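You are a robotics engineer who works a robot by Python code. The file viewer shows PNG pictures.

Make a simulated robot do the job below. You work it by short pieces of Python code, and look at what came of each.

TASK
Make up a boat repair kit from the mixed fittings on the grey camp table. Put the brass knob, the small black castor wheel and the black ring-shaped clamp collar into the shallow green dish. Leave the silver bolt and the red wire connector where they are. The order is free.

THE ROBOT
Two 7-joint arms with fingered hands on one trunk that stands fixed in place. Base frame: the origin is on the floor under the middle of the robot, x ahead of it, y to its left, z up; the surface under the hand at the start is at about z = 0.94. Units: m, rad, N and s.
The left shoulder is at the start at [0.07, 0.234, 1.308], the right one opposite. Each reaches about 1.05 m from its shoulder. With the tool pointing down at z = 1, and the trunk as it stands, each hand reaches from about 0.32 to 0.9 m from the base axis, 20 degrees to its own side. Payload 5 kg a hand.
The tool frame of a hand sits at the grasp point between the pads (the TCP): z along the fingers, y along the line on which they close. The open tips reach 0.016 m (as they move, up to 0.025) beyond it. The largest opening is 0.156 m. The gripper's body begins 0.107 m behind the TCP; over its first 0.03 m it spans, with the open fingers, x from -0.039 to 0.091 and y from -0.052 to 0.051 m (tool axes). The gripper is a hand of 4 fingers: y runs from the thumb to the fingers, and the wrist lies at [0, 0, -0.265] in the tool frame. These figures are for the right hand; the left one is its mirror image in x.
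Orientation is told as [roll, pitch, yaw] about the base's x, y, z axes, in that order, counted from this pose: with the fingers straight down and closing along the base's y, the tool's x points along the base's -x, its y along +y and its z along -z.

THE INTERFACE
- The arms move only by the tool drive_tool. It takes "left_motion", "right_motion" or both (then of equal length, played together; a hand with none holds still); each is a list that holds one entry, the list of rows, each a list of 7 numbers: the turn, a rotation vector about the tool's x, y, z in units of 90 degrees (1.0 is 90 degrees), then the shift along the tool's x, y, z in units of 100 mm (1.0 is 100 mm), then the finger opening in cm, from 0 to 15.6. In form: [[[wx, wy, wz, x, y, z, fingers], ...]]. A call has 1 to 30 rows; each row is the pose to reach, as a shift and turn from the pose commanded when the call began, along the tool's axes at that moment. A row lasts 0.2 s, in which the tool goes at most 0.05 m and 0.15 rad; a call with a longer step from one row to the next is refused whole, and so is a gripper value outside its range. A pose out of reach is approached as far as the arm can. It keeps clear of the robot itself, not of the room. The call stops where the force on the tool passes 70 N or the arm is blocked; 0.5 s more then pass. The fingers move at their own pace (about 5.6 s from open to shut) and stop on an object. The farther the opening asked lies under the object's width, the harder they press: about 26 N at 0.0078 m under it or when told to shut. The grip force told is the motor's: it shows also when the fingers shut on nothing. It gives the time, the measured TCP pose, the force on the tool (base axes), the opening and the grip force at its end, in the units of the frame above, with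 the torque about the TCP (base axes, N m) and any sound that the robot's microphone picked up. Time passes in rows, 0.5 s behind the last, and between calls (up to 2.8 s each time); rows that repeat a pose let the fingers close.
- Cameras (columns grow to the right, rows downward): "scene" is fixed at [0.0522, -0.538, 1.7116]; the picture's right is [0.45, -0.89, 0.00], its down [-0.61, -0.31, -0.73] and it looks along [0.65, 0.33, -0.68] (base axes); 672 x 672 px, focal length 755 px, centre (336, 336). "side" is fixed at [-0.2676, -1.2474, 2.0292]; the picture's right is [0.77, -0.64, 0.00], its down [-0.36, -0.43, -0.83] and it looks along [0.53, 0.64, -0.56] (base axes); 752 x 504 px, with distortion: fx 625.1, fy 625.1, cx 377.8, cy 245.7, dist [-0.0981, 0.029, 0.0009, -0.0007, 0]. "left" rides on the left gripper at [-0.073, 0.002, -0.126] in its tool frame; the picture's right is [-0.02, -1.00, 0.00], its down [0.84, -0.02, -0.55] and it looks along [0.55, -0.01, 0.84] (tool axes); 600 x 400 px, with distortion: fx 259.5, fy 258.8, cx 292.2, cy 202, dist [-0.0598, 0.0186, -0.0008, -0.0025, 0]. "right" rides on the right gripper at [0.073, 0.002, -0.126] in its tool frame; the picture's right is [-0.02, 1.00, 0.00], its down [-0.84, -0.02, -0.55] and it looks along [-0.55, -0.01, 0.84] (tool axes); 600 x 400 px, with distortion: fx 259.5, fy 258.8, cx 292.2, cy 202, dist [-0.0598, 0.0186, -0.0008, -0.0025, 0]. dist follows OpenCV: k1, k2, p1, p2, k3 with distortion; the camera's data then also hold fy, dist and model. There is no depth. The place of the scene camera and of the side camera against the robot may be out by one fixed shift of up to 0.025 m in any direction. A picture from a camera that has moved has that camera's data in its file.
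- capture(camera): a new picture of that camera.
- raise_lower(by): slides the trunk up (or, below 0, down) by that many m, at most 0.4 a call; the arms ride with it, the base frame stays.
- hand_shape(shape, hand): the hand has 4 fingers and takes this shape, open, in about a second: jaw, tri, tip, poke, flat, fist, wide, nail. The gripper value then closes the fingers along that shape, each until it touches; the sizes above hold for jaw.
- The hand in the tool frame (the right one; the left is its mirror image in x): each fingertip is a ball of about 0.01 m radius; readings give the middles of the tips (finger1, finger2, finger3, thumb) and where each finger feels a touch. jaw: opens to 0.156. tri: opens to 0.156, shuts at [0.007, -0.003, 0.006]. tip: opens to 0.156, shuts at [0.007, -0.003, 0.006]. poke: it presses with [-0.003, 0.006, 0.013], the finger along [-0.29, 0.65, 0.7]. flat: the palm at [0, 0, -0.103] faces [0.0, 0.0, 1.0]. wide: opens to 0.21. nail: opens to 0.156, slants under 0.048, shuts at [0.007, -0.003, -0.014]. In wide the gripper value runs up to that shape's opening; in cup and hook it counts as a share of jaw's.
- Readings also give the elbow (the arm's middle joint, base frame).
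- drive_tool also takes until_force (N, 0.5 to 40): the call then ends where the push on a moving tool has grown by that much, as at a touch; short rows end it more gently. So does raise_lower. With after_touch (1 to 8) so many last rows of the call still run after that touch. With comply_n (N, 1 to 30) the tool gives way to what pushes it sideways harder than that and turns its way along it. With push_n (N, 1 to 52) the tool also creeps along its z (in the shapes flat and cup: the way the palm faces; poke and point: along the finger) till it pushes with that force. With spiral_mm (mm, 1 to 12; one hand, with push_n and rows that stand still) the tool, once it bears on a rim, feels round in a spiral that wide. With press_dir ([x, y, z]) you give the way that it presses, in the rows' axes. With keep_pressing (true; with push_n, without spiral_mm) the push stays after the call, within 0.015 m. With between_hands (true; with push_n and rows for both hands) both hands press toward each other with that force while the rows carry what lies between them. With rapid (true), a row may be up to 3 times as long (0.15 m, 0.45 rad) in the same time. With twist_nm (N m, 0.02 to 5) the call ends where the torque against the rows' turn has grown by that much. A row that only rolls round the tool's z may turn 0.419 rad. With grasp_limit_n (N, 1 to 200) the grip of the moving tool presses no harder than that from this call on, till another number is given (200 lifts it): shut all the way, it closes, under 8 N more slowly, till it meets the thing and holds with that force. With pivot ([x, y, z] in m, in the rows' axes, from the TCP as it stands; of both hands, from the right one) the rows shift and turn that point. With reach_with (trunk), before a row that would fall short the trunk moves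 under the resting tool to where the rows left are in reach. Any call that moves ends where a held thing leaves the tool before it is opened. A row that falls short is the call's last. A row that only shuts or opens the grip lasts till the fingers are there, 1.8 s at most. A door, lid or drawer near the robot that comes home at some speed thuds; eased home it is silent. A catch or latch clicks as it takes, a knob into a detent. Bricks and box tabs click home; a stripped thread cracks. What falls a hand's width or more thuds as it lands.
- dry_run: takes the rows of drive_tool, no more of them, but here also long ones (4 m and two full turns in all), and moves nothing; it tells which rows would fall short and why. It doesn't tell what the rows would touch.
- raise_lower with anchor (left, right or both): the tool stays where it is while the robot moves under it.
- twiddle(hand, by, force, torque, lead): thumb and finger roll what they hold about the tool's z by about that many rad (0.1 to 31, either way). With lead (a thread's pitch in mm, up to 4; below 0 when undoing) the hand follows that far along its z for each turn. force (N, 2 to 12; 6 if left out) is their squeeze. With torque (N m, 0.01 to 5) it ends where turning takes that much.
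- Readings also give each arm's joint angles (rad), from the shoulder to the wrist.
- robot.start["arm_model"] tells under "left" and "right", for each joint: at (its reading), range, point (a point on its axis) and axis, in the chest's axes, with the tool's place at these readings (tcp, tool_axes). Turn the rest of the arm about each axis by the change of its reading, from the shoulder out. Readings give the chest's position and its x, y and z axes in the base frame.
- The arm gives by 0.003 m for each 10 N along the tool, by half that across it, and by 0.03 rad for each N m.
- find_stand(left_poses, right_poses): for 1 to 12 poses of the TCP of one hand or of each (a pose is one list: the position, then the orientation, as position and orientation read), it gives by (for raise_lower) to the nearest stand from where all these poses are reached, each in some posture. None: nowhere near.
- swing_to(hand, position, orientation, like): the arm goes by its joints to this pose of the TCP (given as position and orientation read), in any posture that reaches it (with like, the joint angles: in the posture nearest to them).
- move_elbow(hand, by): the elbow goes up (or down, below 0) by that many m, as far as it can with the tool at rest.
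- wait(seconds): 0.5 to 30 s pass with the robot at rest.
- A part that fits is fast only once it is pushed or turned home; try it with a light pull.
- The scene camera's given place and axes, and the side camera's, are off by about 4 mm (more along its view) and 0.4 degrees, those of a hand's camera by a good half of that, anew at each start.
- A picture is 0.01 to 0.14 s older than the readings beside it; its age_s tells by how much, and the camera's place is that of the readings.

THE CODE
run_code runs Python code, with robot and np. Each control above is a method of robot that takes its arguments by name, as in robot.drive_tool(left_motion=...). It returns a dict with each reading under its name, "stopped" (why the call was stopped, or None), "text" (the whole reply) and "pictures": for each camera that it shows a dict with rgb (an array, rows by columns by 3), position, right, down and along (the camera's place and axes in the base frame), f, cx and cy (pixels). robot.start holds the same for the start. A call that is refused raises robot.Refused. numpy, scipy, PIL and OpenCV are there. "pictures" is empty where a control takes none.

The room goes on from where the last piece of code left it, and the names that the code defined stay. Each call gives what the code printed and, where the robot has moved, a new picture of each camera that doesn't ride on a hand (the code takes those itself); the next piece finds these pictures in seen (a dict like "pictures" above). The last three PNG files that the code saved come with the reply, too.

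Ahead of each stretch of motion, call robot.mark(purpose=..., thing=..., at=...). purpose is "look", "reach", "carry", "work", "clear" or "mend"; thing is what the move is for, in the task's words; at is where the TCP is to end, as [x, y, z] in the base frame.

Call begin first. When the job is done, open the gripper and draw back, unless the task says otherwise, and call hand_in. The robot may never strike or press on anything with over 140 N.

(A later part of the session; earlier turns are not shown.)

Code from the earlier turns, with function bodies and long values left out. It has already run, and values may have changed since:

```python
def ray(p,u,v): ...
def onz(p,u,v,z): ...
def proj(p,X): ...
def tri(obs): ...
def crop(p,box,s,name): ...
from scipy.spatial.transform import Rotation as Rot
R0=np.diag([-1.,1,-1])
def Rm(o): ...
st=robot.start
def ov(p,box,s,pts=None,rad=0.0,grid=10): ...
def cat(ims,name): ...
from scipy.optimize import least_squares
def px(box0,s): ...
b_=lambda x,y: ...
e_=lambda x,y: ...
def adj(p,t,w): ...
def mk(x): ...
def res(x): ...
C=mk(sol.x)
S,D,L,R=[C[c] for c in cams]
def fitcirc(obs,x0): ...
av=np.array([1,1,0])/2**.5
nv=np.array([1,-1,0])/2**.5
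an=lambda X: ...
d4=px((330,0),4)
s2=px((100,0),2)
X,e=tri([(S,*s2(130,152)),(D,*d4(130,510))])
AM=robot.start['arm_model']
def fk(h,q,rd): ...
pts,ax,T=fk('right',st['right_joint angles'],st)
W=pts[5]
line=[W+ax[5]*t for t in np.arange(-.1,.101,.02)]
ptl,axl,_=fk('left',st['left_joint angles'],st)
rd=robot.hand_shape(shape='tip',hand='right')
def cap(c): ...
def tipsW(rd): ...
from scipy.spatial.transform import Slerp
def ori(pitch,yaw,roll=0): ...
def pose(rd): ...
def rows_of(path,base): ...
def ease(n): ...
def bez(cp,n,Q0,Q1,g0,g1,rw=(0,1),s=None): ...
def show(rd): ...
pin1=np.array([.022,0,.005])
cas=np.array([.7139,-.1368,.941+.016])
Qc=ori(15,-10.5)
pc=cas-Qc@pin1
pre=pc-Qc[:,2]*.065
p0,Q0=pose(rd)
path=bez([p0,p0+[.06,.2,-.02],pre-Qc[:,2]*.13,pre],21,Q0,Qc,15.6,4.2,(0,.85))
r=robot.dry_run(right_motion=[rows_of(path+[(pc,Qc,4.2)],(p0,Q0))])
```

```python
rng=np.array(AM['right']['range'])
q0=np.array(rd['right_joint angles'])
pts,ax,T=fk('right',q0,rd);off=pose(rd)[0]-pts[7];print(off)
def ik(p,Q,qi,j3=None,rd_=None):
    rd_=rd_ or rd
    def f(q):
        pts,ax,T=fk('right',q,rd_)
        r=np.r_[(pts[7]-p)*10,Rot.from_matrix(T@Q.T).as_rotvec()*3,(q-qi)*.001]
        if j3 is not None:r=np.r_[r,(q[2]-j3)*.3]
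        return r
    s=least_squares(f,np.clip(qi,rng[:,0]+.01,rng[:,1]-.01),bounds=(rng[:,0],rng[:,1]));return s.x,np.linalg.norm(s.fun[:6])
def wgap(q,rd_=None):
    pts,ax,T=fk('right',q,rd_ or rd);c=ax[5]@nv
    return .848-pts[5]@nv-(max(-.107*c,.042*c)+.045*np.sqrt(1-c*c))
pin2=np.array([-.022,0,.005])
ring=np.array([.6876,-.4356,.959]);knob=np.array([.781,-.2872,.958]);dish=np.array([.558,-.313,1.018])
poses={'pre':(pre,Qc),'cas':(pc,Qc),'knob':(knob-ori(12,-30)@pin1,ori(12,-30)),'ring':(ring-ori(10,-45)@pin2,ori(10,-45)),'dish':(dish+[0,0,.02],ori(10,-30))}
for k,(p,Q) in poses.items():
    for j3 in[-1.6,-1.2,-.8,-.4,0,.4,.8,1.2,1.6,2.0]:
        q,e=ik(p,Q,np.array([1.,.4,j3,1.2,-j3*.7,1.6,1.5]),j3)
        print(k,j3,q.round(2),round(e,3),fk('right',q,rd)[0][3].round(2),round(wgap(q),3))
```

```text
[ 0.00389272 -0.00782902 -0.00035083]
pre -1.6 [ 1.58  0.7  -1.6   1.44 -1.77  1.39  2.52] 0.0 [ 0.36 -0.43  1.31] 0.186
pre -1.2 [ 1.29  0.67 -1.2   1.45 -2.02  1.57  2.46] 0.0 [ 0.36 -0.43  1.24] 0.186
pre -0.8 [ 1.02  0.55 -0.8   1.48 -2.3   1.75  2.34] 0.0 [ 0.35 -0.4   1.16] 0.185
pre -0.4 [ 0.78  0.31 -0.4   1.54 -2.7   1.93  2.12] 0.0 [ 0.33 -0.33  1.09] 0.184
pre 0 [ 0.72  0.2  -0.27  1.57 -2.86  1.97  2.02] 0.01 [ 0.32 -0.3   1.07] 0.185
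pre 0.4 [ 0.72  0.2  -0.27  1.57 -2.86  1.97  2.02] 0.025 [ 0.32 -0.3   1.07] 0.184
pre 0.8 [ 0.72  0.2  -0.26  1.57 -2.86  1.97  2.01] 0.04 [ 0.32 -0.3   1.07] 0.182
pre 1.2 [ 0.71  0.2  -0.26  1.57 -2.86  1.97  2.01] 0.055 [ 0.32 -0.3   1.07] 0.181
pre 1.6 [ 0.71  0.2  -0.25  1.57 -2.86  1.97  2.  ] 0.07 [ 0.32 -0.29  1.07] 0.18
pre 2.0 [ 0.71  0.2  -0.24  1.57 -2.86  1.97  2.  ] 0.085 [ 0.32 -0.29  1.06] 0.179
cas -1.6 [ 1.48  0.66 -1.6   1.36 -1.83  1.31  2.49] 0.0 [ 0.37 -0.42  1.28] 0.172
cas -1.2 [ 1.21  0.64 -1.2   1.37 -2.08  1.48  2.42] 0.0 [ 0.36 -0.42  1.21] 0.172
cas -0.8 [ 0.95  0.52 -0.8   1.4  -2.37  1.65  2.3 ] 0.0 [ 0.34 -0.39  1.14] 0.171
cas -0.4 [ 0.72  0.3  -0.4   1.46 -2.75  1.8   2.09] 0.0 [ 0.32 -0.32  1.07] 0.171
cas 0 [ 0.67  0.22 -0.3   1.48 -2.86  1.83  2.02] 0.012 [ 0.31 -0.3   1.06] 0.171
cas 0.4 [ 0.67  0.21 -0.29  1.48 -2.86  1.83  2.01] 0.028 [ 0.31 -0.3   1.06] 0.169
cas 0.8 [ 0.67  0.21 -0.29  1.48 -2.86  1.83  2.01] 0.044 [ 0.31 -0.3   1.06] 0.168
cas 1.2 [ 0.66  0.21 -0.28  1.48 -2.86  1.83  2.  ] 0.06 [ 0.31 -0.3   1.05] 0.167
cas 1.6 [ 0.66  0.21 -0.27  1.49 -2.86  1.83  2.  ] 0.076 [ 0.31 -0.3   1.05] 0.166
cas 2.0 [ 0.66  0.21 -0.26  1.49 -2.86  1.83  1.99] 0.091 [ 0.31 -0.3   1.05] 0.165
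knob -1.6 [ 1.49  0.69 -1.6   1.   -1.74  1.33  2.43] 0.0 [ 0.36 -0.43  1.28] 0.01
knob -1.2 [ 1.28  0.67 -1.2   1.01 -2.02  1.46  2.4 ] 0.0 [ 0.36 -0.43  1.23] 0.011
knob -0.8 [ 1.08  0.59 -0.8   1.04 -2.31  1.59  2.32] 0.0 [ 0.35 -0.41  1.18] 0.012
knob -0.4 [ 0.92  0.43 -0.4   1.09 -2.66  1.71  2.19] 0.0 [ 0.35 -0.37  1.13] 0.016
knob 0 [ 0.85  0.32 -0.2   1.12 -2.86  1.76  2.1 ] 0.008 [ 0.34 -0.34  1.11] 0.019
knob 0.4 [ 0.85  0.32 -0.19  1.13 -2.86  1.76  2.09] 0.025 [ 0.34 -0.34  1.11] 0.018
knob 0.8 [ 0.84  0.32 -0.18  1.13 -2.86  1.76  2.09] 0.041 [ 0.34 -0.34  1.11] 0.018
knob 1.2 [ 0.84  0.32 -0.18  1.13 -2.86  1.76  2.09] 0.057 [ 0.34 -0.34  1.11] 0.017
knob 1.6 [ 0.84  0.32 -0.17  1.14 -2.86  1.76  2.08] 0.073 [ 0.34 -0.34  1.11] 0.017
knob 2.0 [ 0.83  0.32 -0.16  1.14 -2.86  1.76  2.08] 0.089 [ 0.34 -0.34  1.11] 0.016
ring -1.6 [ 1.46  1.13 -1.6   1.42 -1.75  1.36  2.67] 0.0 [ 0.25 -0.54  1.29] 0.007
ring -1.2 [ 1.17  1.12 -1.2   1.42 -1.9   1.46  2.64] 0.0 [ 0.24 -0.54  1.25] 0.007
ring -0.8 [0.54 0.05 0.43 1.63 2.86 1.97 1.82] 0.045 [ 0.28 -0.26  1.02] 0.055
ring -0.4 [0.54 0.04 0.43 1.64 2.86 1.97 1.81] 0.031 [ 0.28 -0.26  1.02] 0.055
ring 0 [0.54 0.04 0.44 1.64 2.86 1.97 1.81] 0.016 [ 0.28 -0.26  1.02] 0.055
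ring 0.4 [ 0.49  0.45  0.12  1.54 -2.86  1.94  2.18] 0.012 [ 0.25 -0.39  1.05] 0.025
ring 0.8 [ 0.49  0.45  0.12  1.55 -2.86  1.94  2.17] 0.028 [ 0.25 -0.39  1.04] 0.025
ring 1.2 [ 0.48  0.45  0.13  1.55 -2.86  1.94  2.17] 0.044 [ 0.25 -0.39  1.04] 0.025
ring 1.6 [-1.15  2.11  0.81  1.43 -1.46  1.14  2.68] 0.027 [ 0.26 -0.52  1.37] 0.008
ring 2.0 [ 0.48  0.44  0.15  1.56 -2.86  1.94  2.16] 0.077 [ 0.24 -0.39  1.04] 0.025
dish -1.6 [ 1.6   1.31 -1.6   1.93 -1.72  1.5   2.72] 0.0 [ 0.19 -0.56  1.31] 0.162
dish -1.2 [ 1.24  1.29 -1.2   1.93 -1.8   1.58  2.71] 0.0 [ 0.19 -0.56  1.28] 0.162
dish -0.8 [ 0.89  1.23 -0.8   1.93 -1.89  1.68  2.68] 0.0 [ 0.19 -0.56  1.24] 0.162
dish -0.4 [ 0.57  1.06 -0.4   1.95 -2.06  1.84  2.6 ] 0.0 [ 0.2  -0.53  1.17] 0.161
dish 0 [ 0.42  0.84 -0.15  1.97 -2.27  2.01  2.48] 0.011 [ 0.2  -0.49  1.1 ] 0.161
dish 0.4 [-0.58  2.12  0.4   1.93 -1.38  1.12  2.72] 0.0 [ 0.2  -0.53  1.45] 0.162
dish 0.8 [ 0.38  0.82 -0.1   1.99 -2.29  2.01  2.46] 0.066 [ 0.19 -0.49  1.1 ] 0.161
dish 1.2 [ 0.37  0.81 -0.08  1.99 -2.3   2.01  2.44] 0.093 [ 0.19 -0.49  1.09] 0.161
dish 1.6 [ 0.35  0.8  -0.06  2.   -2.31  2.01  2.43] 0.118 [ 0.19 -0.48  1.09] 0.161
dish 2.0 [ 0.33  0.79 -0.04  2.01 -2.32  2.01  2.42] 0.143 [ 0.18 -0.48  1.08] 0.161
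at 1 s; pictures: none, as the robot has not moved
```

```python
def swingchk(qa,qb,g=.156):
    for t in np.linspace(0,1,11):
        q=qa+(qb-qa)*t;pts,ax,T=fk('right',q,rd)
        tp=pts[7]+np.array([[sx*.022,sy*(g/2+.01),.006] for sx in(1,-1) for sy in(1,-1)])@T.T
        print(round(t,1),'tcp',pts[7].round(3),'z',T[:,2].round(2),'elb',pts[3].round(2),'wgap',round(wgap(q),3),'tipgap',round(.838-(tp@nv).max(),3))
pre2=pc-Qc[:,2]*.13
qb,e=ik(pre2,Qc,np.array([1.29,.67,-1.2,1.45,-2.02,1.57,2.46]),-1.0);print(qb,e)
swingchk(q0,qb)
pm=np.array([.53,-.40,1.20]);Qm=ori(8,-5)
for j3 in(-.1,.1,.3):
    qa,e=ik(pm,Qm,q0,j3);print(qa.round(2),e)
    swingchk(qa,qb,.1)
```

```text
[ 1.2458701   0.64490663 -1.00000416  1.51643051 -2.07812473  1.75055629
  2.4441677 ] 7.745912311256469e-08
0.0 tcp [ 0.488 -0.548  1.263] z [ 0.   -0.01 -1.  ] elb [ 0.07 -0.55  1.46] wgap 0.013 tipgap 0.028
0.1 tcp [ 0.49 -0.56  1.22] z [ 0.01  0.04 -1.  ] elb [ 0.07 -0.57  1.41] wgap -0.004 tipgap 0.023
0.2 tcp [ 0.5   -0.557  1.175] z [ 0.01  0.09 -1.  ] elb [ 0.08 -0.58  1.37] wgap -0.017 tipgap 0.023
0.3 tcp [ 0.518 -0.538  1.133] z [ 0.01  0.12 -0.99] elb [ 0.1  -0.59  1.32] wgap -0.025 tipgap 0.027
0.4 tcp [ 0.543 -0.505  1.097] z [ 0.01  0.14 -0.99] elb [ 0.13 -0.58  1.28] wgap -0.026 tipgap 0.035
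0.5 tcp [ 0.573 -0.46   1.071] z [ 0.01  0.15 -0.99] elb [ 0.16 -0.57  1.25] wgap -0.019 tipgap 0.047
0.6 tcp [ 0.604 -0.405  1.055] z [ 0.02  0.13 -0.99] elb [ 0.2  -0.55  1.23] wgap -0.0 tipgap 0.064
0.7 tcp [ 0.635 -0.342  1.049] z [ 0.05  0.11 -0.99] elb [ 0.24 -0.53  1.21] wgap 0.03 tipgap 0.085
0.8 tcp [ 0.662 -0.275  1.055] z [ 0.09  0.06 -0.99] elb [ 0.28 -0.5   1.21] wgap 0.075 tipgap 0.111
0.9 tcp [ 0.685 -0.205  1.07 ] z [ 0.16  0.01 -0.99] elb [ 0.32 -0.46  1.21] wgap 0.133 tipgap 0.142
1.0 tcp [ 0.7   -0.134  1.093] z [ 0.25 -0.05 -0.97] elb [ 0.36 -0.42  1.23] wgap 0.2 tipgap 0.179
[ 0.07  2.25 -0.1   1.87 -0.96  1.24  1.84] 5.929119821333327e-07
0.0 tcp [ 0.53 -0.4   1.2 ] z [ 0.14 -0.01 -0.99] elb [ 0.09 -0.51  1.53] wgap 0.105 tipgap 0.124
0.1 tcp [ 0.529 -0.439  1.189] z [ 0.17  0.03 -0.99] elb [ 0.07 -0.54  1.48] wgap 0.078 tipgap 0.101
0.2 tcp [ 0.531 -0.462  1.165] z [ 0.18  0.07 -0.98] elb [ 0.07 -0.57  1.43] wgap 0.056 tipgap 0.087
0.3 tcp [ 0.54  -0.466  1.135] z [ 0.19  0.11 -0.98] elb [ 0.08 -0.58  1.37] wgap 0.039 tipgap 0.08
0.4 tcp [ 0.556 -0.453  1.104] z [ 0.18  0.15 -0.97] elb [ 0.1  -0.59  1.32] wgap 0.028 tipgap 0.08
0.5 tcp [ 0.579 -0.423  1.077] z [ 0.16  0.17 -0.97] elb [ 0.13 -0.58  1.28] wgap 0.025 tipgap 0.086
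0.6 tcp [ 0.605 -0.38   1.058] z [ 0.15  0.18 -0.97] elb [ 0.17 -0.57  1.24] wgap 0.032 tipgap 0.097
0.7 tcp [ 0.634 -0.326  1.05 ] z [ 0.14  0.16 -0.98] elb [ 0.22 -0.54  1.22] wgap 0.052 tipgap 0.114
0.8 tcp [ 0.66  -0.265  1.053] z [ 0.15  0.11 -0.98] elb [ 0.27 -0.51  1.21] wgap 0.086 tipgap 0.136
0.9 tcp [ 0.683 -0.2    1.068] z [ 0.19  0.04 -0.98] elb [ 0.32 -0.47  1.21] wgap 0.137 tipgap 0.163
1.0 tcp [ 0.7   -0.134  1.093] z [ 0.25 -0.05 -0.97] elb [ 0.36 -0.42  1.23] wgap 0.2 tipgap 0.195
[ 0.03  1.98  0.1   1.85 -1.2   1.45  1.95] 3.103191609876214e-07
0.0 tcp [ 0.53 -0.4   1.2 ] z [ 0.14 -0.01 -0.99] elb [ 0.1  -0.56  1.45] wgap 0.103 tipgap 0.124
0.1 tcp [ 0.533 -0.433  1.183] z [ 0.16  0.03 -0.99] elb [ 0.09 -0.57  1.41] wgap 0.076 tipgap 0.103
0.2 tcp [ 0.54  -0.449  1.157] z [ 0.17  0.07 -0.98] elb [ 0.09 -0.58  1.36] wgap 0.054 tipgap 0.09
0.3 tcp [ 0.552 -0.449  1.128] z [ 0.17  0.11 -0.98] elb [ 0.1  -0.59  1.31] wgap 0.039 tipgap 0.085
0.4 tcp [ 0.57  -0.432  1.1  ] z [ 0.17  0.14 -0.98] elb [ 0.13 -0.58  1.27] wgap 0.031 tipgap 0.086
0.5 tcp [ 0.592 -0.401  1.078] z [ 0.16  0.16 -0.97] elb [ 0.16 -0.57  1.24] wgap 0.031 tipgap 0.093
0.6 tcp [ 0.617 -0.357  1.062] z [ 0.15  0.16 -0.98] elb [ 0.19 -0.55  1.22] wgap 0.041 tipgap 0.105
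0.7 tcp [ 0.642 -0.306  1.056] z [ 0.15  0.15 -0.98] elb [ 0.24 -0.53  1.2 ] wgap 0.062 tipgap 0.122
0.8 tcp [ 0.665 -0.25   1.06 ] z [ 0.16  0.1  -0.98] elb [ 0.28 -0.5   1.2 ] wgap 0.096 tipgap 0.143
0.9 tcp [ 0.685 -0.192  1.073] z [ 0.19  0.04 -0.98] elb [ 0.32 -0.46  1.21] wgap 0.143 tipgap 0.168
1.0 tcp [ 0.7   -0.134  1.093] z [ 0.25 -0.05 -0.97] elb [ 0.36 -0.42  1.23] wgap 0.2 tipgap 0.195
[-0.09  1.83  0.3   1.84 -1.32  1.57  1.99] 3.688379933940176e-07
0.0 tcp [ 0.53 -0.4   1.2 ] z [ 0.14 -0.01 -0.99] elb [ 0.11 -0.57  1.4 ] wgap 0.103 tipgap 0.124
0.1 tcp [ 0.534 -0.432  1.18 ] z [ 0.16  0.02 -0.99] elb [ 0.1  -0.58  1.36] wgap 0.075 tipgap 0.103
0.2 tcp [ 0.541 -0.447  1.153] z [ 0.16  0.07 -0.98] elb [ 0.1  -0.58  1.32] wgap 0.054 tipgap 0.092
0.3 tcp [ 0.553 -0.445  1.124] z [ 0.16  0.11 -0.98] elb [ 0.11 -0.58  1.28] wgap 0.039 tipgap 0.087
0.4 tcp [ 0.571 -0.426  1.097] z [ 0.16  0.14 -0.98] elb [ 0.14 -0.58  1.25] wgap 0.031 tipgap 0.09
0.5 tcp [ 0.594 -0.393  1.076] z [ 0.15  0.17 -0.97] elb [ 0.17 -0.56  1.22] wgap 0.032 tipgap 0.097
0.6 tcp [ 0.618 -0.35   1.062] z [ 0.14  0.17 -0.98] elb [ 0.2  -0.54  1.2 ] wgap 0.043 tipgap 0.11
0.7 tcp [ 0.643 -0.298  1.057] z [ 0.14  0.15 -0.98] elb [ 0.24 -0.52  1.19] wgap 0.065 tipgap 0.127
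0.8 tcp [ 0.665 -0.243  1.061] z [ 0.16  0.11 -0.98] elb [ 0.28 -0.49  1.19] wgap 0.099 tipgap 0.148
0.9 tcp [ 0.685 -0.187  1.074] z [ 0.19  0.04 -0.98] elb [ 0.32 -0.46  1.21] wgap 0.146 tipgap 0.171
1.0 tcp [ 0.7   -0.134  1.093] z [ 0.25 -0.05 -0.97] elb [ 0.36 -0.42  1.23] wgap 0.2 tipgap 0.195
at 1 s; pictures: none, as the robot has not moved
```

```python
for pm in([.57,-.27,1.21],[.55,-.33,1.22]):
  pm=np.array(pm);Qm=ori(13,-9)
  for j3 in(0.,.4):
    qa,e=ik(pm,Qm,q0,j3);print(pm,qa.round(2),e)
    qb,e=ik(pre2,Qc,np.array([1.29,.67,-1.2,1.45,-2.02,1.57,2.46]),-.8)
    swingchk(qa,qb,.05)
# does a plain path slip into the other posture by itself?
for c1 in([-.05,.15,-.06],[-.1,.15,-.1],[-.15,.15,-.12],[0,.15,-.15]):
    path=bez([p0,p0+c1,pre-Qc[:,2]*.16,pre],22,Q0,Qc,15.6,4.2,(0,.35))
    r=robot.dry_run(right_motion=[rows_of(path+[(pc,Qc,4.2)],(p0,Q0))]);print(c1,r['text'][:160])
```

```text
[ 0.57 -0.27  1.21] [-0.12  2.57  0.1   1.92 -0.74  1.01  2.07] 0.004262297921907317
0.0 tcp [ 0.57 -0.27  1.21] z [ 0.22 -0.03 -0.97] elb [ 0.14 -0.42  1.6 ] wgap 0.186 tipgap 0.205
0.1 tcp [ 0.571 -0.347  1.231] z [ 0.27 -0.02 -0.96] elb [ 0.1  -0.48  1.56] wgap 0.139 tipgap 0.152
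0.2 tcp [ 0.566 -0.409  1.227] z [ 0.3   0.   -0.95] elb [ 0.08 -0.53  1.5 ] wgap 0.101 tipgap 0.114
0.3 tcp [ 0.562 -0.45   1.202] z [ 0.3   0.03 -0.95] elb [ 0.07 -0.56  1.44] wgap 0.07 tipgap 0.089
0.4 tcp [ 0.567 -0.466  1.164] z [ 0.29  0.07 -0.95] elb [ 0.08 -0.58  1.38] wgap 0.046 tipgap 0.075
0.5 tcp [ 0.581 -0.456  1.123] z [ 0.27  0.11 -0.96] elb [ 0.1  -0.59  1.31] wgap 0.031 tipgap 0.073
0.6 tcp [ 0.604 -0.422  1.087] z [ 0.24  0.13 -0.96] elb [ 0.14 -0.58  1.26] wgap 0.028 tipgap 0.08
0.7 tcp [ 0.632 -0.367  1.063] z [ 0.21  0.13 -0.97] elb [ 0.19 -0.55  1.21] wgap 0.04 tipgap 0.098
0.8 tcp [ 0.661 -0.298  1.055] z [ 0.19  0.1  -0.98] elb [ 0.25 -0.51  1.19] wgap 0.071 tipgap 0.125
0.9 tcp [ 0.685 -0.218  1.066] z [ 0.2   0.04 -0.98] elb [ 0.31 -0.46  1.18] wgap 0.124 tipgap 0.162
1.0 tcp [ 0.7   -0.134  1.093] z [ 0.25 -0.05 -0.97] elb [ 0.36 -0.4   1.19] wgap 0.199 tipgap 0.209
[ 0.57 -0.27  1.21] [-0.28  2.26  0.4   1.89 -1.08  1.24  2.26] 5.160557938104469e-07
0.0 tcp [ 0.57 -0.27  1.21] z [ 0.22 -0.04 -0.97] elb [ 0.16 -0.5   1.52] wgap 0.187 tipgap 0.205
0.1 tcp [ 0.576 -0.353  1.221] z [ 0.27 -0.04 -0.96] elb [ 0.13 -0.53  1.48] wgap 0.133 tipgap 0.145
0.2 tcp [ 0.574 -0.417  1.21 ] z [ 0.29 -0.03 -0.96] elb [ 0.1  -0.56  1.43] wgap 0.092 tipgap 0.104
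0.3 tcp [ 0.572 -0.456  1.182] z [ 0.29 -0.   -0.96] elb [ 0.09 -0.58  1.38] wgap 0.062 tipgap 0.079
0.4 tcp [ 0.577 -0.468  1.145] z [ 0.27  0.04 -0.96] elb [ 0.1  -0.59  1.32] wgap 0.04 tipgap 0.069
0.5 tcp [ 0.591 -0.454  1.106] z [ 0.25  0.08 -0.97] elb [ 0.13 -0.58  1.26] wgap 0.028 tipgap 0.07
0.6 tcp [ 0.612 -0.416  1.075] z [ 0.22  0.11 -0.97] elb [ 0.16 -0.56  1.22] wgap 0.028 tipgap 0.08
0.7 tcp [ 0.639 -0.359  1.056] z [ 0.2   0.12 -0.97] elb [ 0.21 -0.54  1.19] wgap 0.042 tipgap 0.101
0.8 tcp [ 0.665 -0.289  1.053] z [ 0.19  0.09 -0.98] elb [ 0.26 -0.5   1.17] wgap 0.075 tipgap 0.129
0.9 tcp [ 0.686 -0.213  1.066] z [ 0.2   0.04 -0.98] elb [ 0.31 -0.46  1.17] wgap 0.128 tipgap 0.166
1.0 tcp [ 0.7   -0.134  1.093] z [ 0.25 -0.05 -0.97] elb [ 0.36 -0.4   1.19] wgap 0.199 tipgap 0.209
[ 0.55 -0.33  1.22] [ 0.01  2.42  0.    1.93 -0.85  1.1   2.01] 6.76793240804504e-07
0.0 tcp [ 0.55 -0.33  1.22] z [ 0.22 -0.04 -0.97] elb [ 0.1  -0.46  1.57] wgap 0.159 tipgap 0.177
0.1 tcp [ 0.55  -0.387  1.223] z [ 0.26 -0.01 -0.97] elb [ 0.08 -0.51  1.53] wgap 0.122 tipgap 0.138
0.2 tcp [ 0.549 -0.429  1.208] z [ 0.27  0.02 -0.96] elb [ 0.07 -0.55  1.47] wgap 0.091 tipgap 0.11
0.3 tcp [ 0.553 -0.453  1.18 ] z [ 0.28  0.05 -0.96] elb [ 0.07 -0.57  1.41] wgap 0.065 tipgap 0.092
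0.4 tcp [ 0.564 -0.456  1.144] z [ 0.26  0.09 -0.96] elb [ 0.09 -0.58  1.35] wgap 0.046 tipgap 0.083
0.5 tcp [ 0.583 -0.439  1.109] z [ 0.24  0.12 -0.96] elb [ 0.12 -0.58  1.29] wgap 0.036 tipgap 0.082
0.6 tcp [ 0.608 -0.402  1.08 ] z [ 0.22  0.13 -0.97] elb [ 0.16 -0.57  1.24] wgap 0.036 tipgap 0.09
0.7 tcp [ 0.636 -0.349  1.062] z [ 0.2   0.12 -0.97] elb [ 0.21 -0.54  1.21] wgap 0.05 tipgap 0.107
0.8 tcp [ 0.663 -0.284  1.058] z [ 0.19  0.09 -0.98] elb [ 0.26 -0.51  1.19] wgap 0.081 tipgap 0.132
0.9 tcp [ 0.686 -0.211  1.068] z [ 0.21  0.03 -0.98] elb [ 0.31 -0.46  1.18] wgap 0.131 tipgap 0.166
1.0 tcp [ 0.7   -0.134  1.093] z [ 0.25 -0.05 -0.97] elb [ 0.36 -0.4   1.19] wgap 0.199 tipgap 0.209
[ 0.55 -0.33  1.22] [-0.19  2.02  0.4   1.9  -1.23  1.41  2.21] 4.4382036960502994e-07
0.0 tcp [ 0.55 -0.33  1.22] z [ 0.22 -0.04 -0.97] elb [ 0.13 -0.55  1.46] wgap 0.158 tipgap 0.177
0.1 tcp [ 0.554 -0.389  1.213] z [ 0.25 -0.02 -0.97] elb [ 0.11 -0.57  1.42] wgap 0.116 tipgap 0.134
0.2 tcp [ 0.557 -0.43   1.191] z [ 0.26 -0.   -0.97] elb [ 0.1  -0.58  1.37] wgap 0.084 tipgap 0.105
0.3 tcp [ 0.563 -0.45   1.161] z [ 0.26  0.03 -0.97] elb [ 0.1  -0.58  1.32] wgap 0.059 tipgap 0.089
0.4 tcp [ 0.575 -0.449  1.126] z [ 0.24  0.07 -0.97] elb [ 0.12 -0.58  1.27] wgap 0.043 tipgap 0.083
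0.5 tcp [ 0.593 -0.426  1.095] z [ 0.22  0.1  -0.97] elb [ 0.15 -0.57  1.23] wgap 0.035 tipgap 0.086
0.6 tcp [ 0.617 -0.386  1.071] z [ 0.2   0.12 -0.97] elb [ 0.18 -0.55  1.2 ] wgap 0.039 tipgap 0.097
0.7 tcp [ 0.642 -0.333  1.058] z [ 0.19  0.12 -0.98] elb [ 0.23 -0.52  1.18] wgap 0.055 tipgap 0.116
0.8 tcp [ 0.666 -0.27   1.058] z [ 0.18  0.09 -0.98] elb [ 0.27 -0.49  1.17] wgap 0.088 tipgap 0.141
0.9 tcp [ 0.686 -0.203  1.07 ] z [ 0.2   0.03 -0.98] elb [ 0.32 -0.45  1.17] wgap 0.136 tipgap 0.173
1.0 tcp [ 0.7   -0.134  1.093] z [ 0.25 -0.05 -0.97] elb [ 0.36 -0.4   1.19] wgap 0.199 tipgap 0.209
[-0.05, 0.15, -0.06] right hand would fall short: row 23 (row 23: joint 1, 2 at its end (1 is at the shoulder); short by 0.055 m and 0.0 rad; another posture of the arm reaches the 
[-0.1, 0.15, -0.1] right hand would fall short: row 23 (row 23: joint 1, 2 at its end (1 is at the shoulder); short by 0.055 m and 0.0 rad; another posture of the arm reaches the 
[-0.15, 0.15, -0.12] right hand would fall short: row 23 (row 23: joint 1, 2 at its end (1 is at the shoulder); short by 0.055 m and 0.0 rad; another posture of the arm reaches the 
[0, 0.15, -0.15] right hand would fall short: row 23 (row 23: joint 1, 2 at its end (1 is at the shoulder); short by 0.055 m and 0.0 rad; another posture of the arm reaches the
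at 1 s; pictures: scene, side
```

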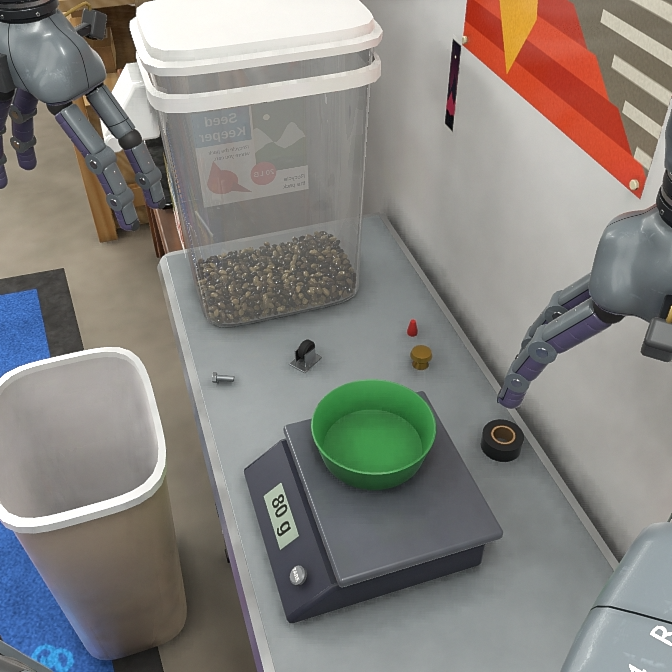

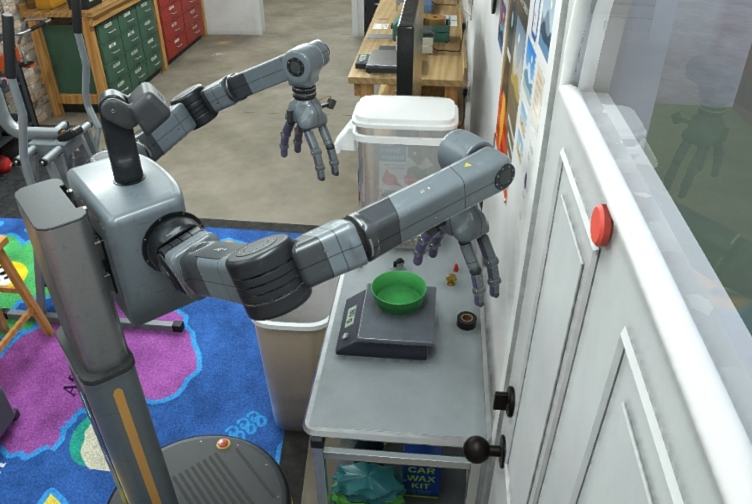

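```python
def swingsum(qa,qb):
    T_=np.linspace(0,1,41);Pp=np.array([fk('right',qa+(qb-qa)*t,rd)[0][7] for t in T_])
    d=Pp[-1]-Pp[0];d/=np.linalg.norm(d);dev=np.linalg.norm(np.cross(Pp-Pp[0],d),axis=1).max()
    return dict(dev=round(dev,3),len=round(np.linalg.norm(np.diff(Pp,axis=0),axis=1).sum(),3),minz=Pp[:,2].min().round(3),wg=round(min(wgap(qa+(qb-qa)*t) for t in T_),3))
for pm in([.50,-.42,1.22],[.50,-.44,1.26],[.47,-.44,1.24]):
  pm=np.array(pm);Qm=ori(15,-8)
  for j3 in(-.3,0.,.3):
    qa,e=ik(pm,Qm,q0,j3)
    for h in(.13,.16):
      for jb in(-1.,-1.4):
        qb,e2=ik(pc-Qc[:,2]*h,Qc,np.array([1.29,.67,-1.2,1.45,-2.02,1.57,2.46]),jb)
        print(pm,qa.round(2),h,jb,swingsum(qa,qb))
```

```text
[ 0.5  -0.42  1.22] [ 0.4   2.18 -0.3   1.99 -1.08  1.24  1.91] 0.13 -1.0 {'dev': np.float64(0.103), 'len': np.float64(0.461), 'minz': np.float64(1.075), 'wg': np.float64(0.054)}
[ 0.5  -0.42  1.22] [ 0.4   2.18 -0.3   1.99 -1.08  1.24  1.91] 0.13 -1.4 {'dev': np.float64(0.094), 'len': np.float64(0.454), 'minz': np.float64(1.076), 'wg': np.float64(0.048)}
[ 0.5  -0.42  1.22] [ 0.4   2.18 -0.3   1.99 -1.08  1.24  1.91] 0.16 -1.0 {'dev': np.float64(0.098), 'len': np.float64(0.446), 'minz': np.float64(1.096), 'wg': np.float64(0.057)}
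[ 0.5  -0.42  1.22] [ 0.4   2.18 -0.3   1.99 -1.08  1.24  1.91] 0.16 -1.4 {'dev': np.float64(0.089), 'len': np.float64(0.439), 'minz': np.float64(1.098), 'wg': np.float64(0.052)}
[ 0.5  -0.42  1.22] [ 0.48  1.95 -0.25  1.97 -1.27  1.43  2.  ] 0.13 -1.0 {'dev': np.float64(0.086), 'len': np.float64(0.429), 'minz': np.float64(1.084), 'wg': np.float64(0.065)}
[ 0.5  -0.42  1.22] [ 0.48  1.95 -0.25  1.97 -1.27  1.43  2.  ] 0.13 -1.4 {'dev': np.float64(0.074), 'len': np.float64(0.417), 'minz': np.float64(1.086), 'wg': np.float64(0.062)}
[ 0.5  -0.42  1.22] [ 0.48  1.95 -0.25  1.97 -1.27  1.43  2.  ] 0.16 -1.0 {'dev': np.float64(0.082), 'len': np.float64(0.415), 'minz': np.float64(1.107), 'wg': np.float64(0.069)}
[ 0.5  -0.42  1.22] [ 0.48  1.95 -0.25  1.97 -1.27  1.43  2.  ] 0.16 -1.4 {'dev': np.float64(0.071), 'len': np.float64(0.403), 'minz': np.float64(1.109), 'wg': np.float64(0.066)}
[ 0.5  -0.42  1.22] [ 0.47  1.89 -0.21  1.96 -1.31  1.49  2.02] 0.13 -1.0 {'dev': np.float64(0.083), 'len': np.float64(0.424), 'minz': np.float64(1.086), 'wg': np.float64(0.066)}
[ 0.5  -0.42  1.22] [ 0.47  1.89 -0.21  1.96 -1.31  1.49  2.02] 0.13 -1.4 {'dev': np.float64(0.071), 'len': np.float64(0.411), 'minz': np.float64(1.087), 'wg': np.float64(0.064)}
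[ 0.5  -0.42  1.22] [ 0.47  1.89 -0.21  1.96 -1.31  1.49  2.02] 0.16 -1.0 {'dev': np.float64(0.08), 'len': np.float64(0.41), 'minz': np.float64(1.108), 'wg': np.float64(0.07)}
[ 0.5  -0.42  1.22] [ 0.47  1.89 -0.21  1.96 -1.31  1.49  2.02] 0.16 -1.4 {'dev': np.float64(0.068), 'len': np.float64(0.398), 'minz': np.float64(1.111), 'wg': np.float64(0.068)}
[ 0.5  -0.44  1.26] [ 0.4   2.27 -0.3   1.92 -0.97  1.26  1.81] 0.13 -1.0 {'dev': np.float64(0.122), 'len': np.float64(0.514), 'minz': np.float64(1.074), 'wg': np.float64(0.037)}
[ 0.5  -0.44  1.26] [ 0.4   2.27 -0.3   1.92 -0.97  1.26  1.81] 0.13 -1.4 {'dev': np.float64(0.114), 'len': np.float64(0.509), 'minz': np.float64(1.077), 'wg': np.float64(0.031)}
[ 0.5  -0.44  1.26] [ 0.4   2.27 -0.3   1.92 -0.97  1.26  1.81] 0.16 -1.0 {'dev': np.float64(0.116), 'len': np.float64(0.497), 'minz': np.float64(1.097), 'wg': np.float64(0.04)}
[ 0.5  -0.44  1.26] [ 0.4   2.27 -0.3   1.92 -0.97  1.26  1.81] 0.16 -1.4 {'dev': np.float64(0.108), 'len': np.float64(0.493), 'minz': np.float64(1.1), 'wg': np.float64(0.034)}
[ 0.5  -0.44  1.26] [ 0.55  1.81 -0.17  1.89 -1.35  1.64  1.97] 0.13 -1.0 {'dev': np.float64(0.083), 'len': np.float64(0.449), 'minz': np.float64(1.092), 'wg': np.float64(0.058)}
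[ 0.5  -0.44  1.26] [ 0.55  1.81 -0.17  1.89 -1.35  1.64  1.97] 0.13 -1.4 {'dev': np.float64(0.069), 'len': np.float64(0.436), 'minz': np.float64(1.093), 'wg': np.float64(0.057)}
[ 0.5  -0.44  1.26] [ 0.55  1.81 -0.17  1.89 -1.35  1.64  1.97] 0.16 -1.0 {'dev': np.float64(0.08), 'len': np.float64(0.434), 'minz': np.float64(1.117), 'wg': np.float64(0.062)}
[ 0.5  -0.44  1.26] [ 0.55  1.81 -0.17  1.89 -1.35  1.64  1.97] 0.16 -1.4 {'dev': np.float64(0.067), 'len': np.float64(0.421), 'minz': np.float64(1.12), 'wg': np.float64(0.06)}
[ 0.5  -0.44  1.26] [ 0.28  1.46  0.3   1.89 -1.61  1.92  2.  ] 0.13 -1.0 {'dev': np.float64(0.068), 'len': np.float64(0.434), 'minz': np.float64(1.093), 'wg': np.float64(0.064)}
[ 0.5  -0.44  1.26] [ 0.28  1.46  0.3   1.89 -1.61  1.92  2.  ] 0.13 -1.4 {'dev': np.float64(0.046), 'len': np.float64(0.418), 'minz': np.float64(1.093), 'wg': np.float64(0.07)}
[ 0.5  -0.44  1.26] [ 0.28  1.46  0.3   1.89 -1.61  1.92  2.  ] 0.16 -1.0 {'dev': np.float64(0.066), 'len': np.float64(0.42), 'minz': np.float64(1.121), 'wg': np.float64(0.067)}
[ 0.5  -0.44  1.26] [ 0.28  1.46  0.3   1.89 -1.61  1.92  2.  ] 0.16 -1.4 {'dev': np.float64(0.045), 'len': np.float64(0.405), 'minz': np.float64(1.122), 'wg': np.float64(0.074)}
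[ 0.47 -0.44  1.24] [ 0.59  2.17 -0.42  2.01 -1.09  1.33  1.87] 0.13 -1.0 {'dev': np.float64(0.096), 'len': np.float64(0.474), 'minz': np.float64(1.085), 'wg': np.float64(0.061)}
[ 0.47 -0.44  1.24] [ 0.59  2.17 -0.42  2.01 -1.09  1.33  1.87] 0.13 -1.4 {'dev': np.float64(0.087), 'len': np.float64(0.466), 'minz': np.float64(1.086), 'wg': np.float64(0.055)}
[ 0.47 -0.44  1.24] [ 0.59  2.17 -0.42  2.01 -1.09  1.33  1.87] 0.16 -1.0 {'dev': np.float64(0.093), 'len': np.float64(0.459), 'minz': np.float64(1.108), 'wg': np.float64(0.065)}
[ 0.47 -0.44  1.24] [ 0.59  2.17 -0.42  2.01 -1.09  1.33  1.87] 0.16 -1.4 {'dev': np.float64(0.083), 'len': np.float64(0.451), 'minz': np.float64(1.11), 'wg': np.float64(0.059)}
[ 0.47 -0.44  1.24] [ 0.59  2.16 -0.41  2.01 -1.11  1.34  1.87] 0.13 -1.0 {'dev': np.float64(0.096), 'len': np.float64(0.473), 'minz': np.float64(1.086), 'wg': np.float64(0.061)}
[ 0.47 -0.44  1.24] [ 0.59  2.16 -0.41  2.01 -1.11  1.34  1.87] 0.13 -1.4 {'dev': np.float64(0.086), 'len': np.float64(0.465), 'minz': np.float64(1.086), 'wg': np.float64(0.055)}
[ 0.47 -0.44  1.24] [ 0.59  2.16 -0.41  2.01 -1.11  1.34  1.87] 0.16 -1.0 {'dev': np.float64(0.092), 'len': np.float64(0.458), 'minz': np.float64(1.109), 'wg': np.float64(0.065)}
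[ 0.47 -0.44  1.24] [ 0.59  2.16 -0.41  2.01 -1.11  1.34  1.87] 0.16 -1.4 {'dev': np.float64(0.083), 'len': np.float64(0.45), 'minz': np.float64(1.11), 'wg': np.float64(0.059)}
[ 0.47 -0.44  1.24] [ 0.59  2.14 -0.39  2.   -1.12  1.36  1.89] 0.13 -1.0 {'dev': np.float64(0.096), 'len': np.float64(0.472), 'minz': np.float64(1.086), 'wg': np.float64(0.061)}
[ 0.47 -0.44  1.24] [ 0.59  2.14 -0.39  2.   -1.12  1.36  1.89] 0.13 -1.4 {'dev': np.float64(0.086), 'len': np.float64(0.463), 'minz': np.float64(1.087), 'wg': np.float64(0.055)}
[ 0.47 -0.44  1.24] [ 0.59  2.14 -0.39  2.   -1.12  1.36  1.89] 0.16 -1.0 {'dev': np.float64(0.092), 'len': np.float64(0.457), 'minz': np.float64(1.109), 'wg': np.float64(0.065)}
[ 0.47 -0.44  1.24] [ 0.59  2.14 -0.39  2.   -1.12  1.36  1.89] 0.16 -1.4 {'dev': np.float64(0.082), 'len': np.float64(0.448), 'minz': np.float64(1.111), 'wg': np.float64(0.059)}
at 1 s; pictures: none, as the robot has not moved
```

```python
def go(path,**kw):
    global rd
    rd=robot.drive_tool(right_motion=[rows_of(path,pose(rd))],**kw);return rd
robot.mark(purpose='reach',thing='small black castor wheel',at=[float(v) for v in pc.round(3)])
pm=np.array([.505,-.41,1.22]);Qm=ori(17,-10)
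go(bez([p0,pm],7,Q0,Qm,4.2,4.2));show(rd)
qa=np.array(rd['right_joint angles'])
pre2=pc-Qc[:,2]*.16
qb,e=ik(pre2,Qc,np.array([1.29,.67,-1.2,1.45,-2.02,1.57,2.46]),-1.3);print(qb)
swingchk(qa,qb,.05)
cat([ov(cap('right'),(0,0,600,400),2,None,.01,50)],'a.png')
```

```text
time: 3.5
right_position: [0.5018, -0.4093, 1.2195]
right_orientation: [0.002, -0.299, -0.176]
right_ft_force: [0.7, 0.4, -0.1]
right_ft_torque: [-0.06, 0.01, 0.0]
right_width: 0.0371
right_finger_force: 0.0
right_shape: tip
right_fingertips: [[0.0219, 0.0259, 0.0065], [-0.0223, 0.0263, 0.0055], [-0.0218, -0.0249, 0.0062], [0.0224, -0.029, 0.0058]]
right_joint angles: [0.487, 2.016, -0.262, 2.046, -1.253, 1.351, 2.079]
right_elbow: [0.0332, -0.5522, 1.449]
right joints allow a turn about the tool's z of: [1.222, -5.061]
trunk travel left (down, up): [-0.694, 0.246]
chest position: [0.0062, -0.0085, 1.3119]
stopped None
wrist [ 0.425 -0.396  1.473] axis [-0.3   0.94 -0.15] wall gap 0.152
[ 1.50925662  0.71311074 -1.2999962   1.51759581 -1.84732152  1.64716864
  2.5123662 ]
0.0 tcp [ 0.498 -0.401  1.22 ] z [ 0.29 -0.06 -0.95] elb [ 0.03 -0.55  1.45] wgap 0.162 tipgap 0.164
0.1 tcp [ 0.514 -0.412  1.206] z [ 0.31  0.01 -0.95] elb [ 0.04 -0.57  1.41] wgap 0.134 tipgap 0.146
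0.2 tcp [ 0.532 -0.412  1.187] z [ 0.31  0.07 -0.95] elb [ 0.06 -0.58  1.36] wgap 0.11 tipgap 0.134
0.3 tcp [ 0.554 -0.4    1.166] z [ 0.3   0.12 -0.95] elb [ 0.09 -0.59  1.33] wgap 0.091 tipgap 0.128
0.4 tcp [ 0.577 -0.377  1.147] z [ 0.28  0.17 -0.94] elb [ 0.12 -0.58  1.3 ] wgap 0.08 tipgap 0.128
0.5 tcp [ 0.602 -0.344  1.131] z [ 0.26  0.19 -0.95] elb [ 0.16 -0.57  1.28] wgap 0.076 tipgap 0.134
0.6 tcp [ 0.625 -0.305  1.119] z [ 0.24  0.19 -0.95] elb [ 0.21 -0.56  1.26] wgap 0.083 tipgap 0.145
0.7 tcp [ 0.646 -0.262  1.112] z [ 0.22  0.17 -0.96] elb [ 0.25 -0.53  1.26] wgap 0.101 tipgap 0.161
0.8 tcp [ 0.664 -0.217  1.111] z [ 0.21  0.12 -0.97] elb [ 0.29 -0.51  1.26] wgap 0.129 tipgap 0.178
0.9 tcp [ 0.679 -0.173  1.114] z [ 0.22  0.05 -0.97] elb [ 0.33 -0.48  1.28] wgap 0.165 tipgap 0.197
1.0 tcp [ 0.693 -0.133  1.122] z [ 0.25 -0.05 -0.97] elb [ 0.36 -0.44  1.3 ] wgap 0.207 tipgap 0.216
at 4 s; pictures: scene, side, a.png
```

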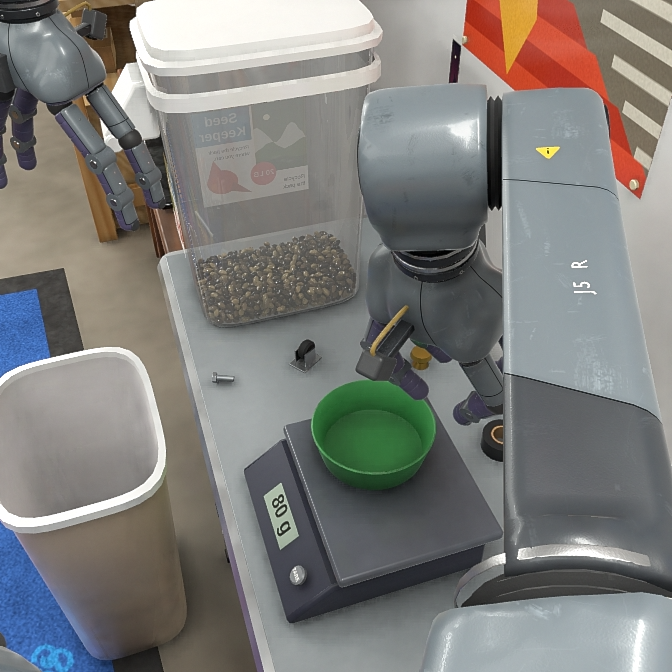

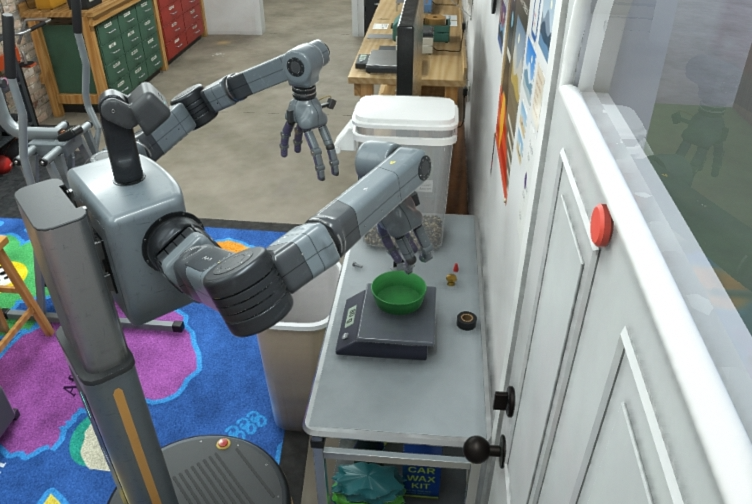

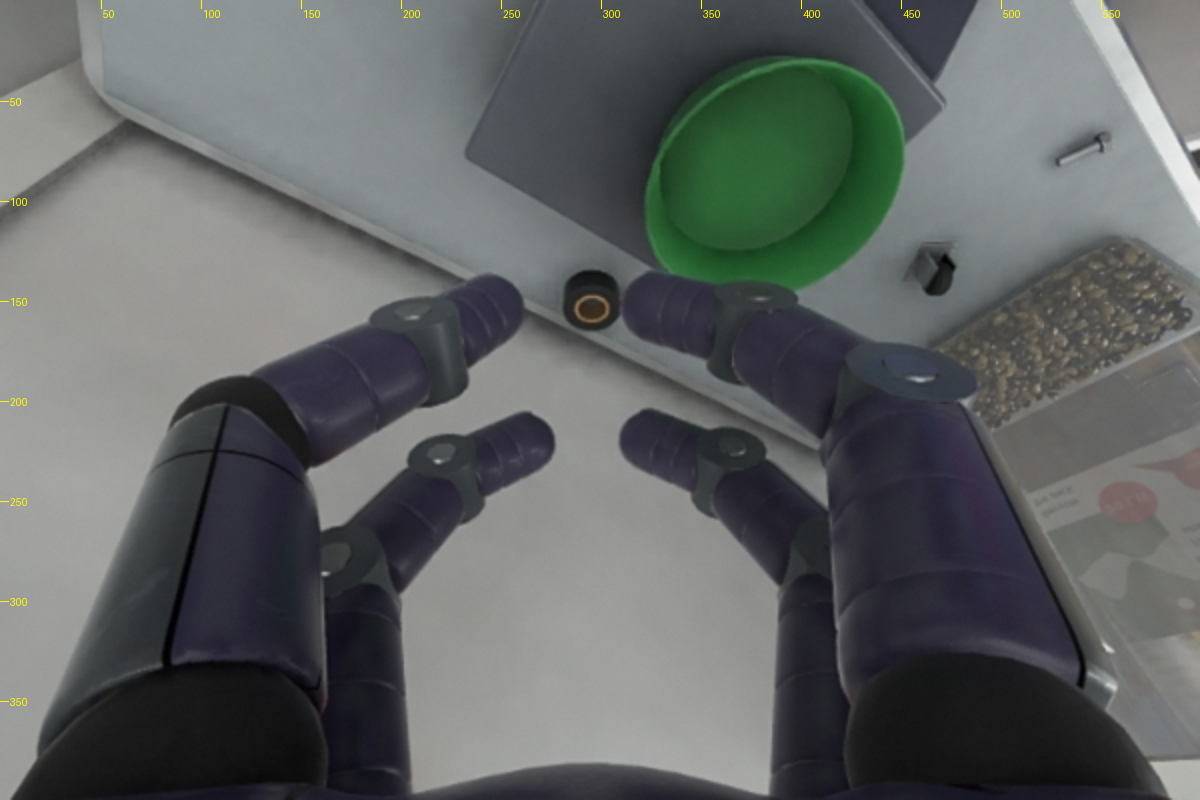

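```python
def toolplane(p,rd,u,v,x):
    o,d=ray(p,u,v);pp,Q=pose(rd);o=Q.T@(o-pp);d=Q.T@d;return (o+d*(x-o[0])/d[0]).round(4)
H1=cap('right');rd1=rd;h2=px((0,0),2)
for n,q,x in[('th dip',(413,315),.033),('f1 dip',(757,296),.033),('f1 pip',(912,368),.034),('f2 dip',(731,447),-.011),('f3 dip',(442,452),-.011),('f3 pip',(330,556),-.010),('th pip',(245,435),.022),('f1 tip',(654,303),.022),('th tip',(492,305),.022),('f2 tip',(648,438),-.022),('f3 tip',(527,441),-.022)]:
    print(n,toolplane(H1,rd,*h2(*q),x))
def eul(Q): return [float(v) for v in Rot.from_matrix(Q@R0.T).as_euler('xyz')]
rd=robot.swing_to(hand='right',position=[float(v) for v in pre2],orientation=eul(Qc),like=[float(v) for v in qb]);show(rd)
H2=cap('right');rd2=rd
cat([ov(H2,(0,0,600,400),2,[cas],.002,50)],'a.png')
```

```text
th dip [ 0.033  -0.0303 -0.0374]
f1 dip [ 0.033   0.0346 -0.0315]
f1 pip [ 0.034   0.0483 -0.0627]
f2 dip [-0.011   0.0374 -0.0221]
f3 dip [-0.011  -0.0362 -0.022 ]
f3 pip [-0.01   -0.0507 -0.0568]
th pip [ 0.022  -0.0543 -0.0593]
f1 tip [ 0.022   0.0179 -0.0068]
th tip [ 0.022  -0.0218 -0.0058]
f2 tip [-0.022   0.0186 -0.0028]
f3 tip [-0.022  -0.0172 -0.0032]
time: 8.0
right_position: [0.693, -0.1317, 1.1212]
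right_orientation: [-0.002, -0.26, -0.185]
right_ft_force: [-0.2, 0.1, 0.5]
right_ft_torque: [0.0, 0.01, 0.01]
right_width: 0.0415
right_finger_force: 0.0
right_shape: tip
right_fingertips: [[0.0215, 0.0302, 0.0059], [-0.0217, 0.0305, 0.0052], [-0.0214, -0.0297, 0.0059], [0.0225, -0.0299, 0.0055]]
right_joint angles: [1.496, 0.698, -1.283, 1.527, -1.869, 1.667, 2.532]
right_elbow: [0.3568, -0.4356, 1.294]
trunk travel left (down, up): [-0.694, 0.246]
chest position: [0.0058, -0.0074, 1.3112]
stopped None
wrist [ 0.626 -0.119  1.377] axis [-0.67  0.71 -0.22] wall gap 0.207
at 8 s; pictures: scene, side, a.png
```

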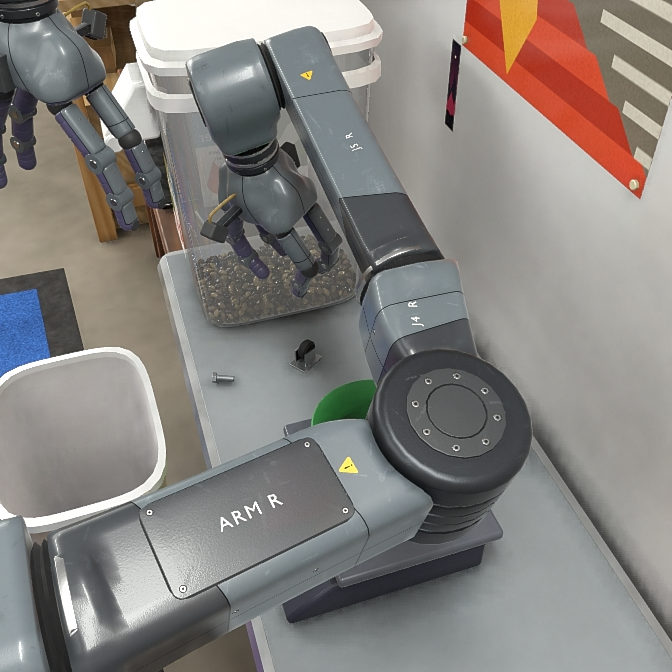

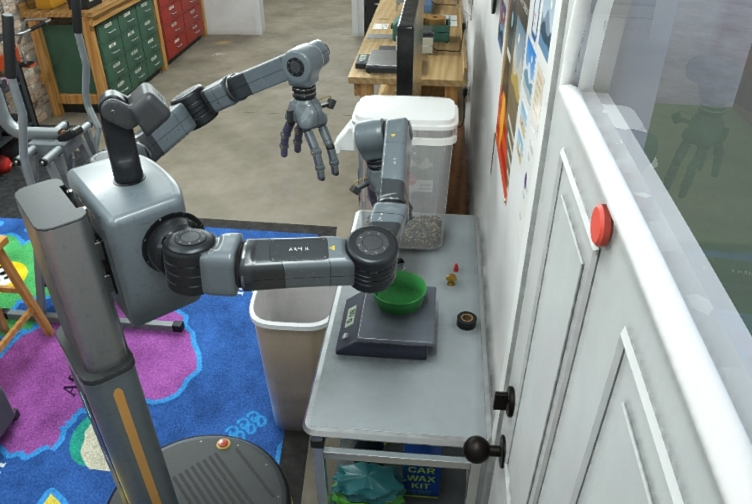

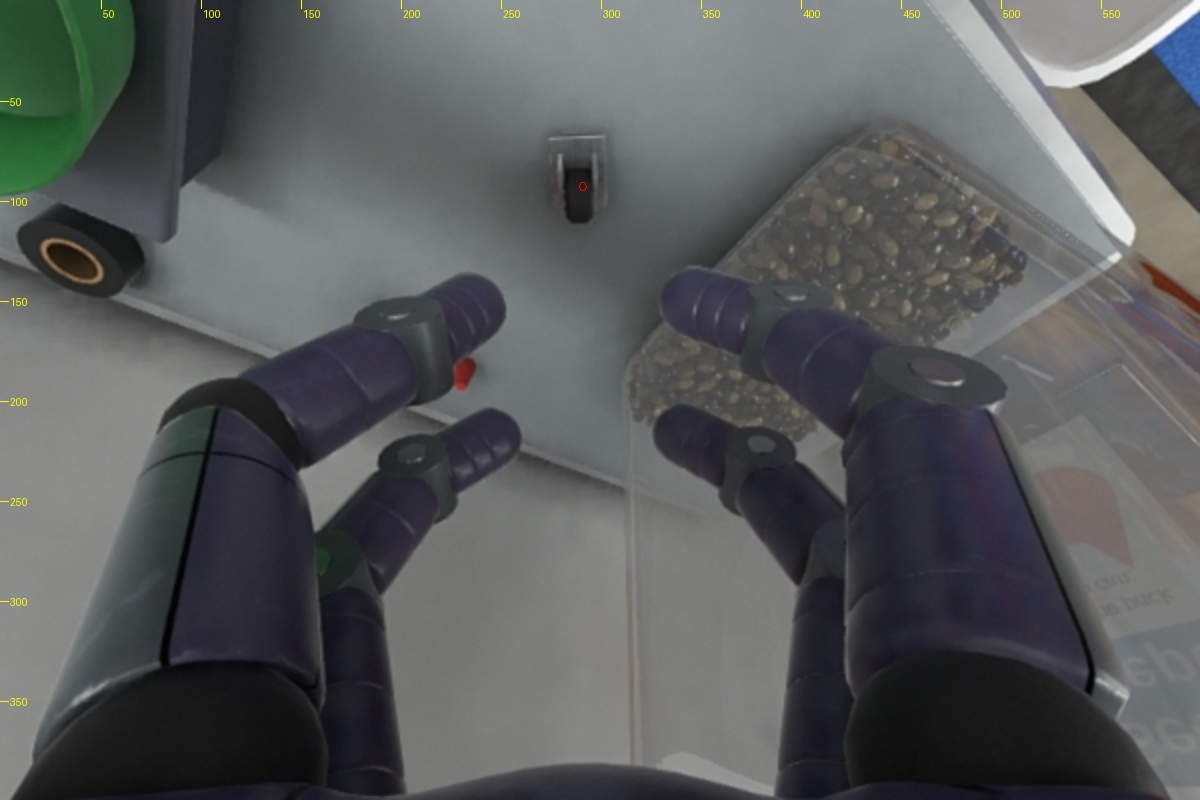

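```python
cat([ov(H2,(262,58,316,118),14),ov(H2,(0,95,80,155),10)],'a.png')
cat([ov(H1,(275,128,315,170),14),ov(H1,(445,112,485,154),14),ov(H1,(522,58,562,90),12)],'b.png')
for n,q,x in[('th dip',(397,315),.032),('f1 dip',(790,293),.032),('f1 pip',(937,373),.034),('f2 dip',(763,446),-.012),('f3 dip',(412,453),-.012),('f3 pip',(320,560),-.010),('f1 tip',(693,298),.022),('th tip',(472,304),.022),('f2 tip',(682,433),-.022),('f3 tip',(493,437),-.022)]:
    print(n,toolplane(H2,rd,*h2(*q),x))
cat([ov(cap('scene'),(170,20,380,320),4,tipsW(rd),.01,20)],'c.png')
```

```text
th dip [ 0.032  -0.0374 -0.0291]
f1 dip [ 0.032   0.0443 -0.0217]
f1 pip [ 0.034   0.0536 -0.0602]
f2 dip [-0.012   0.0467 -0.0181]
f3 dip [-0.012  -0.0466 -0.0182]
f3 pip [-0.01   -0.0549 -0.056 ]
f1 tip [0.022  0.0284 0.0016]
th tip [ 0.022  -0.0291  0.0007]
f2 tip [-0.022   0.029   0.0021]
f3 tip [-0.022  -0.0291  0.0019]
at 8 s; pictures: a.png, b.png, c.png
```

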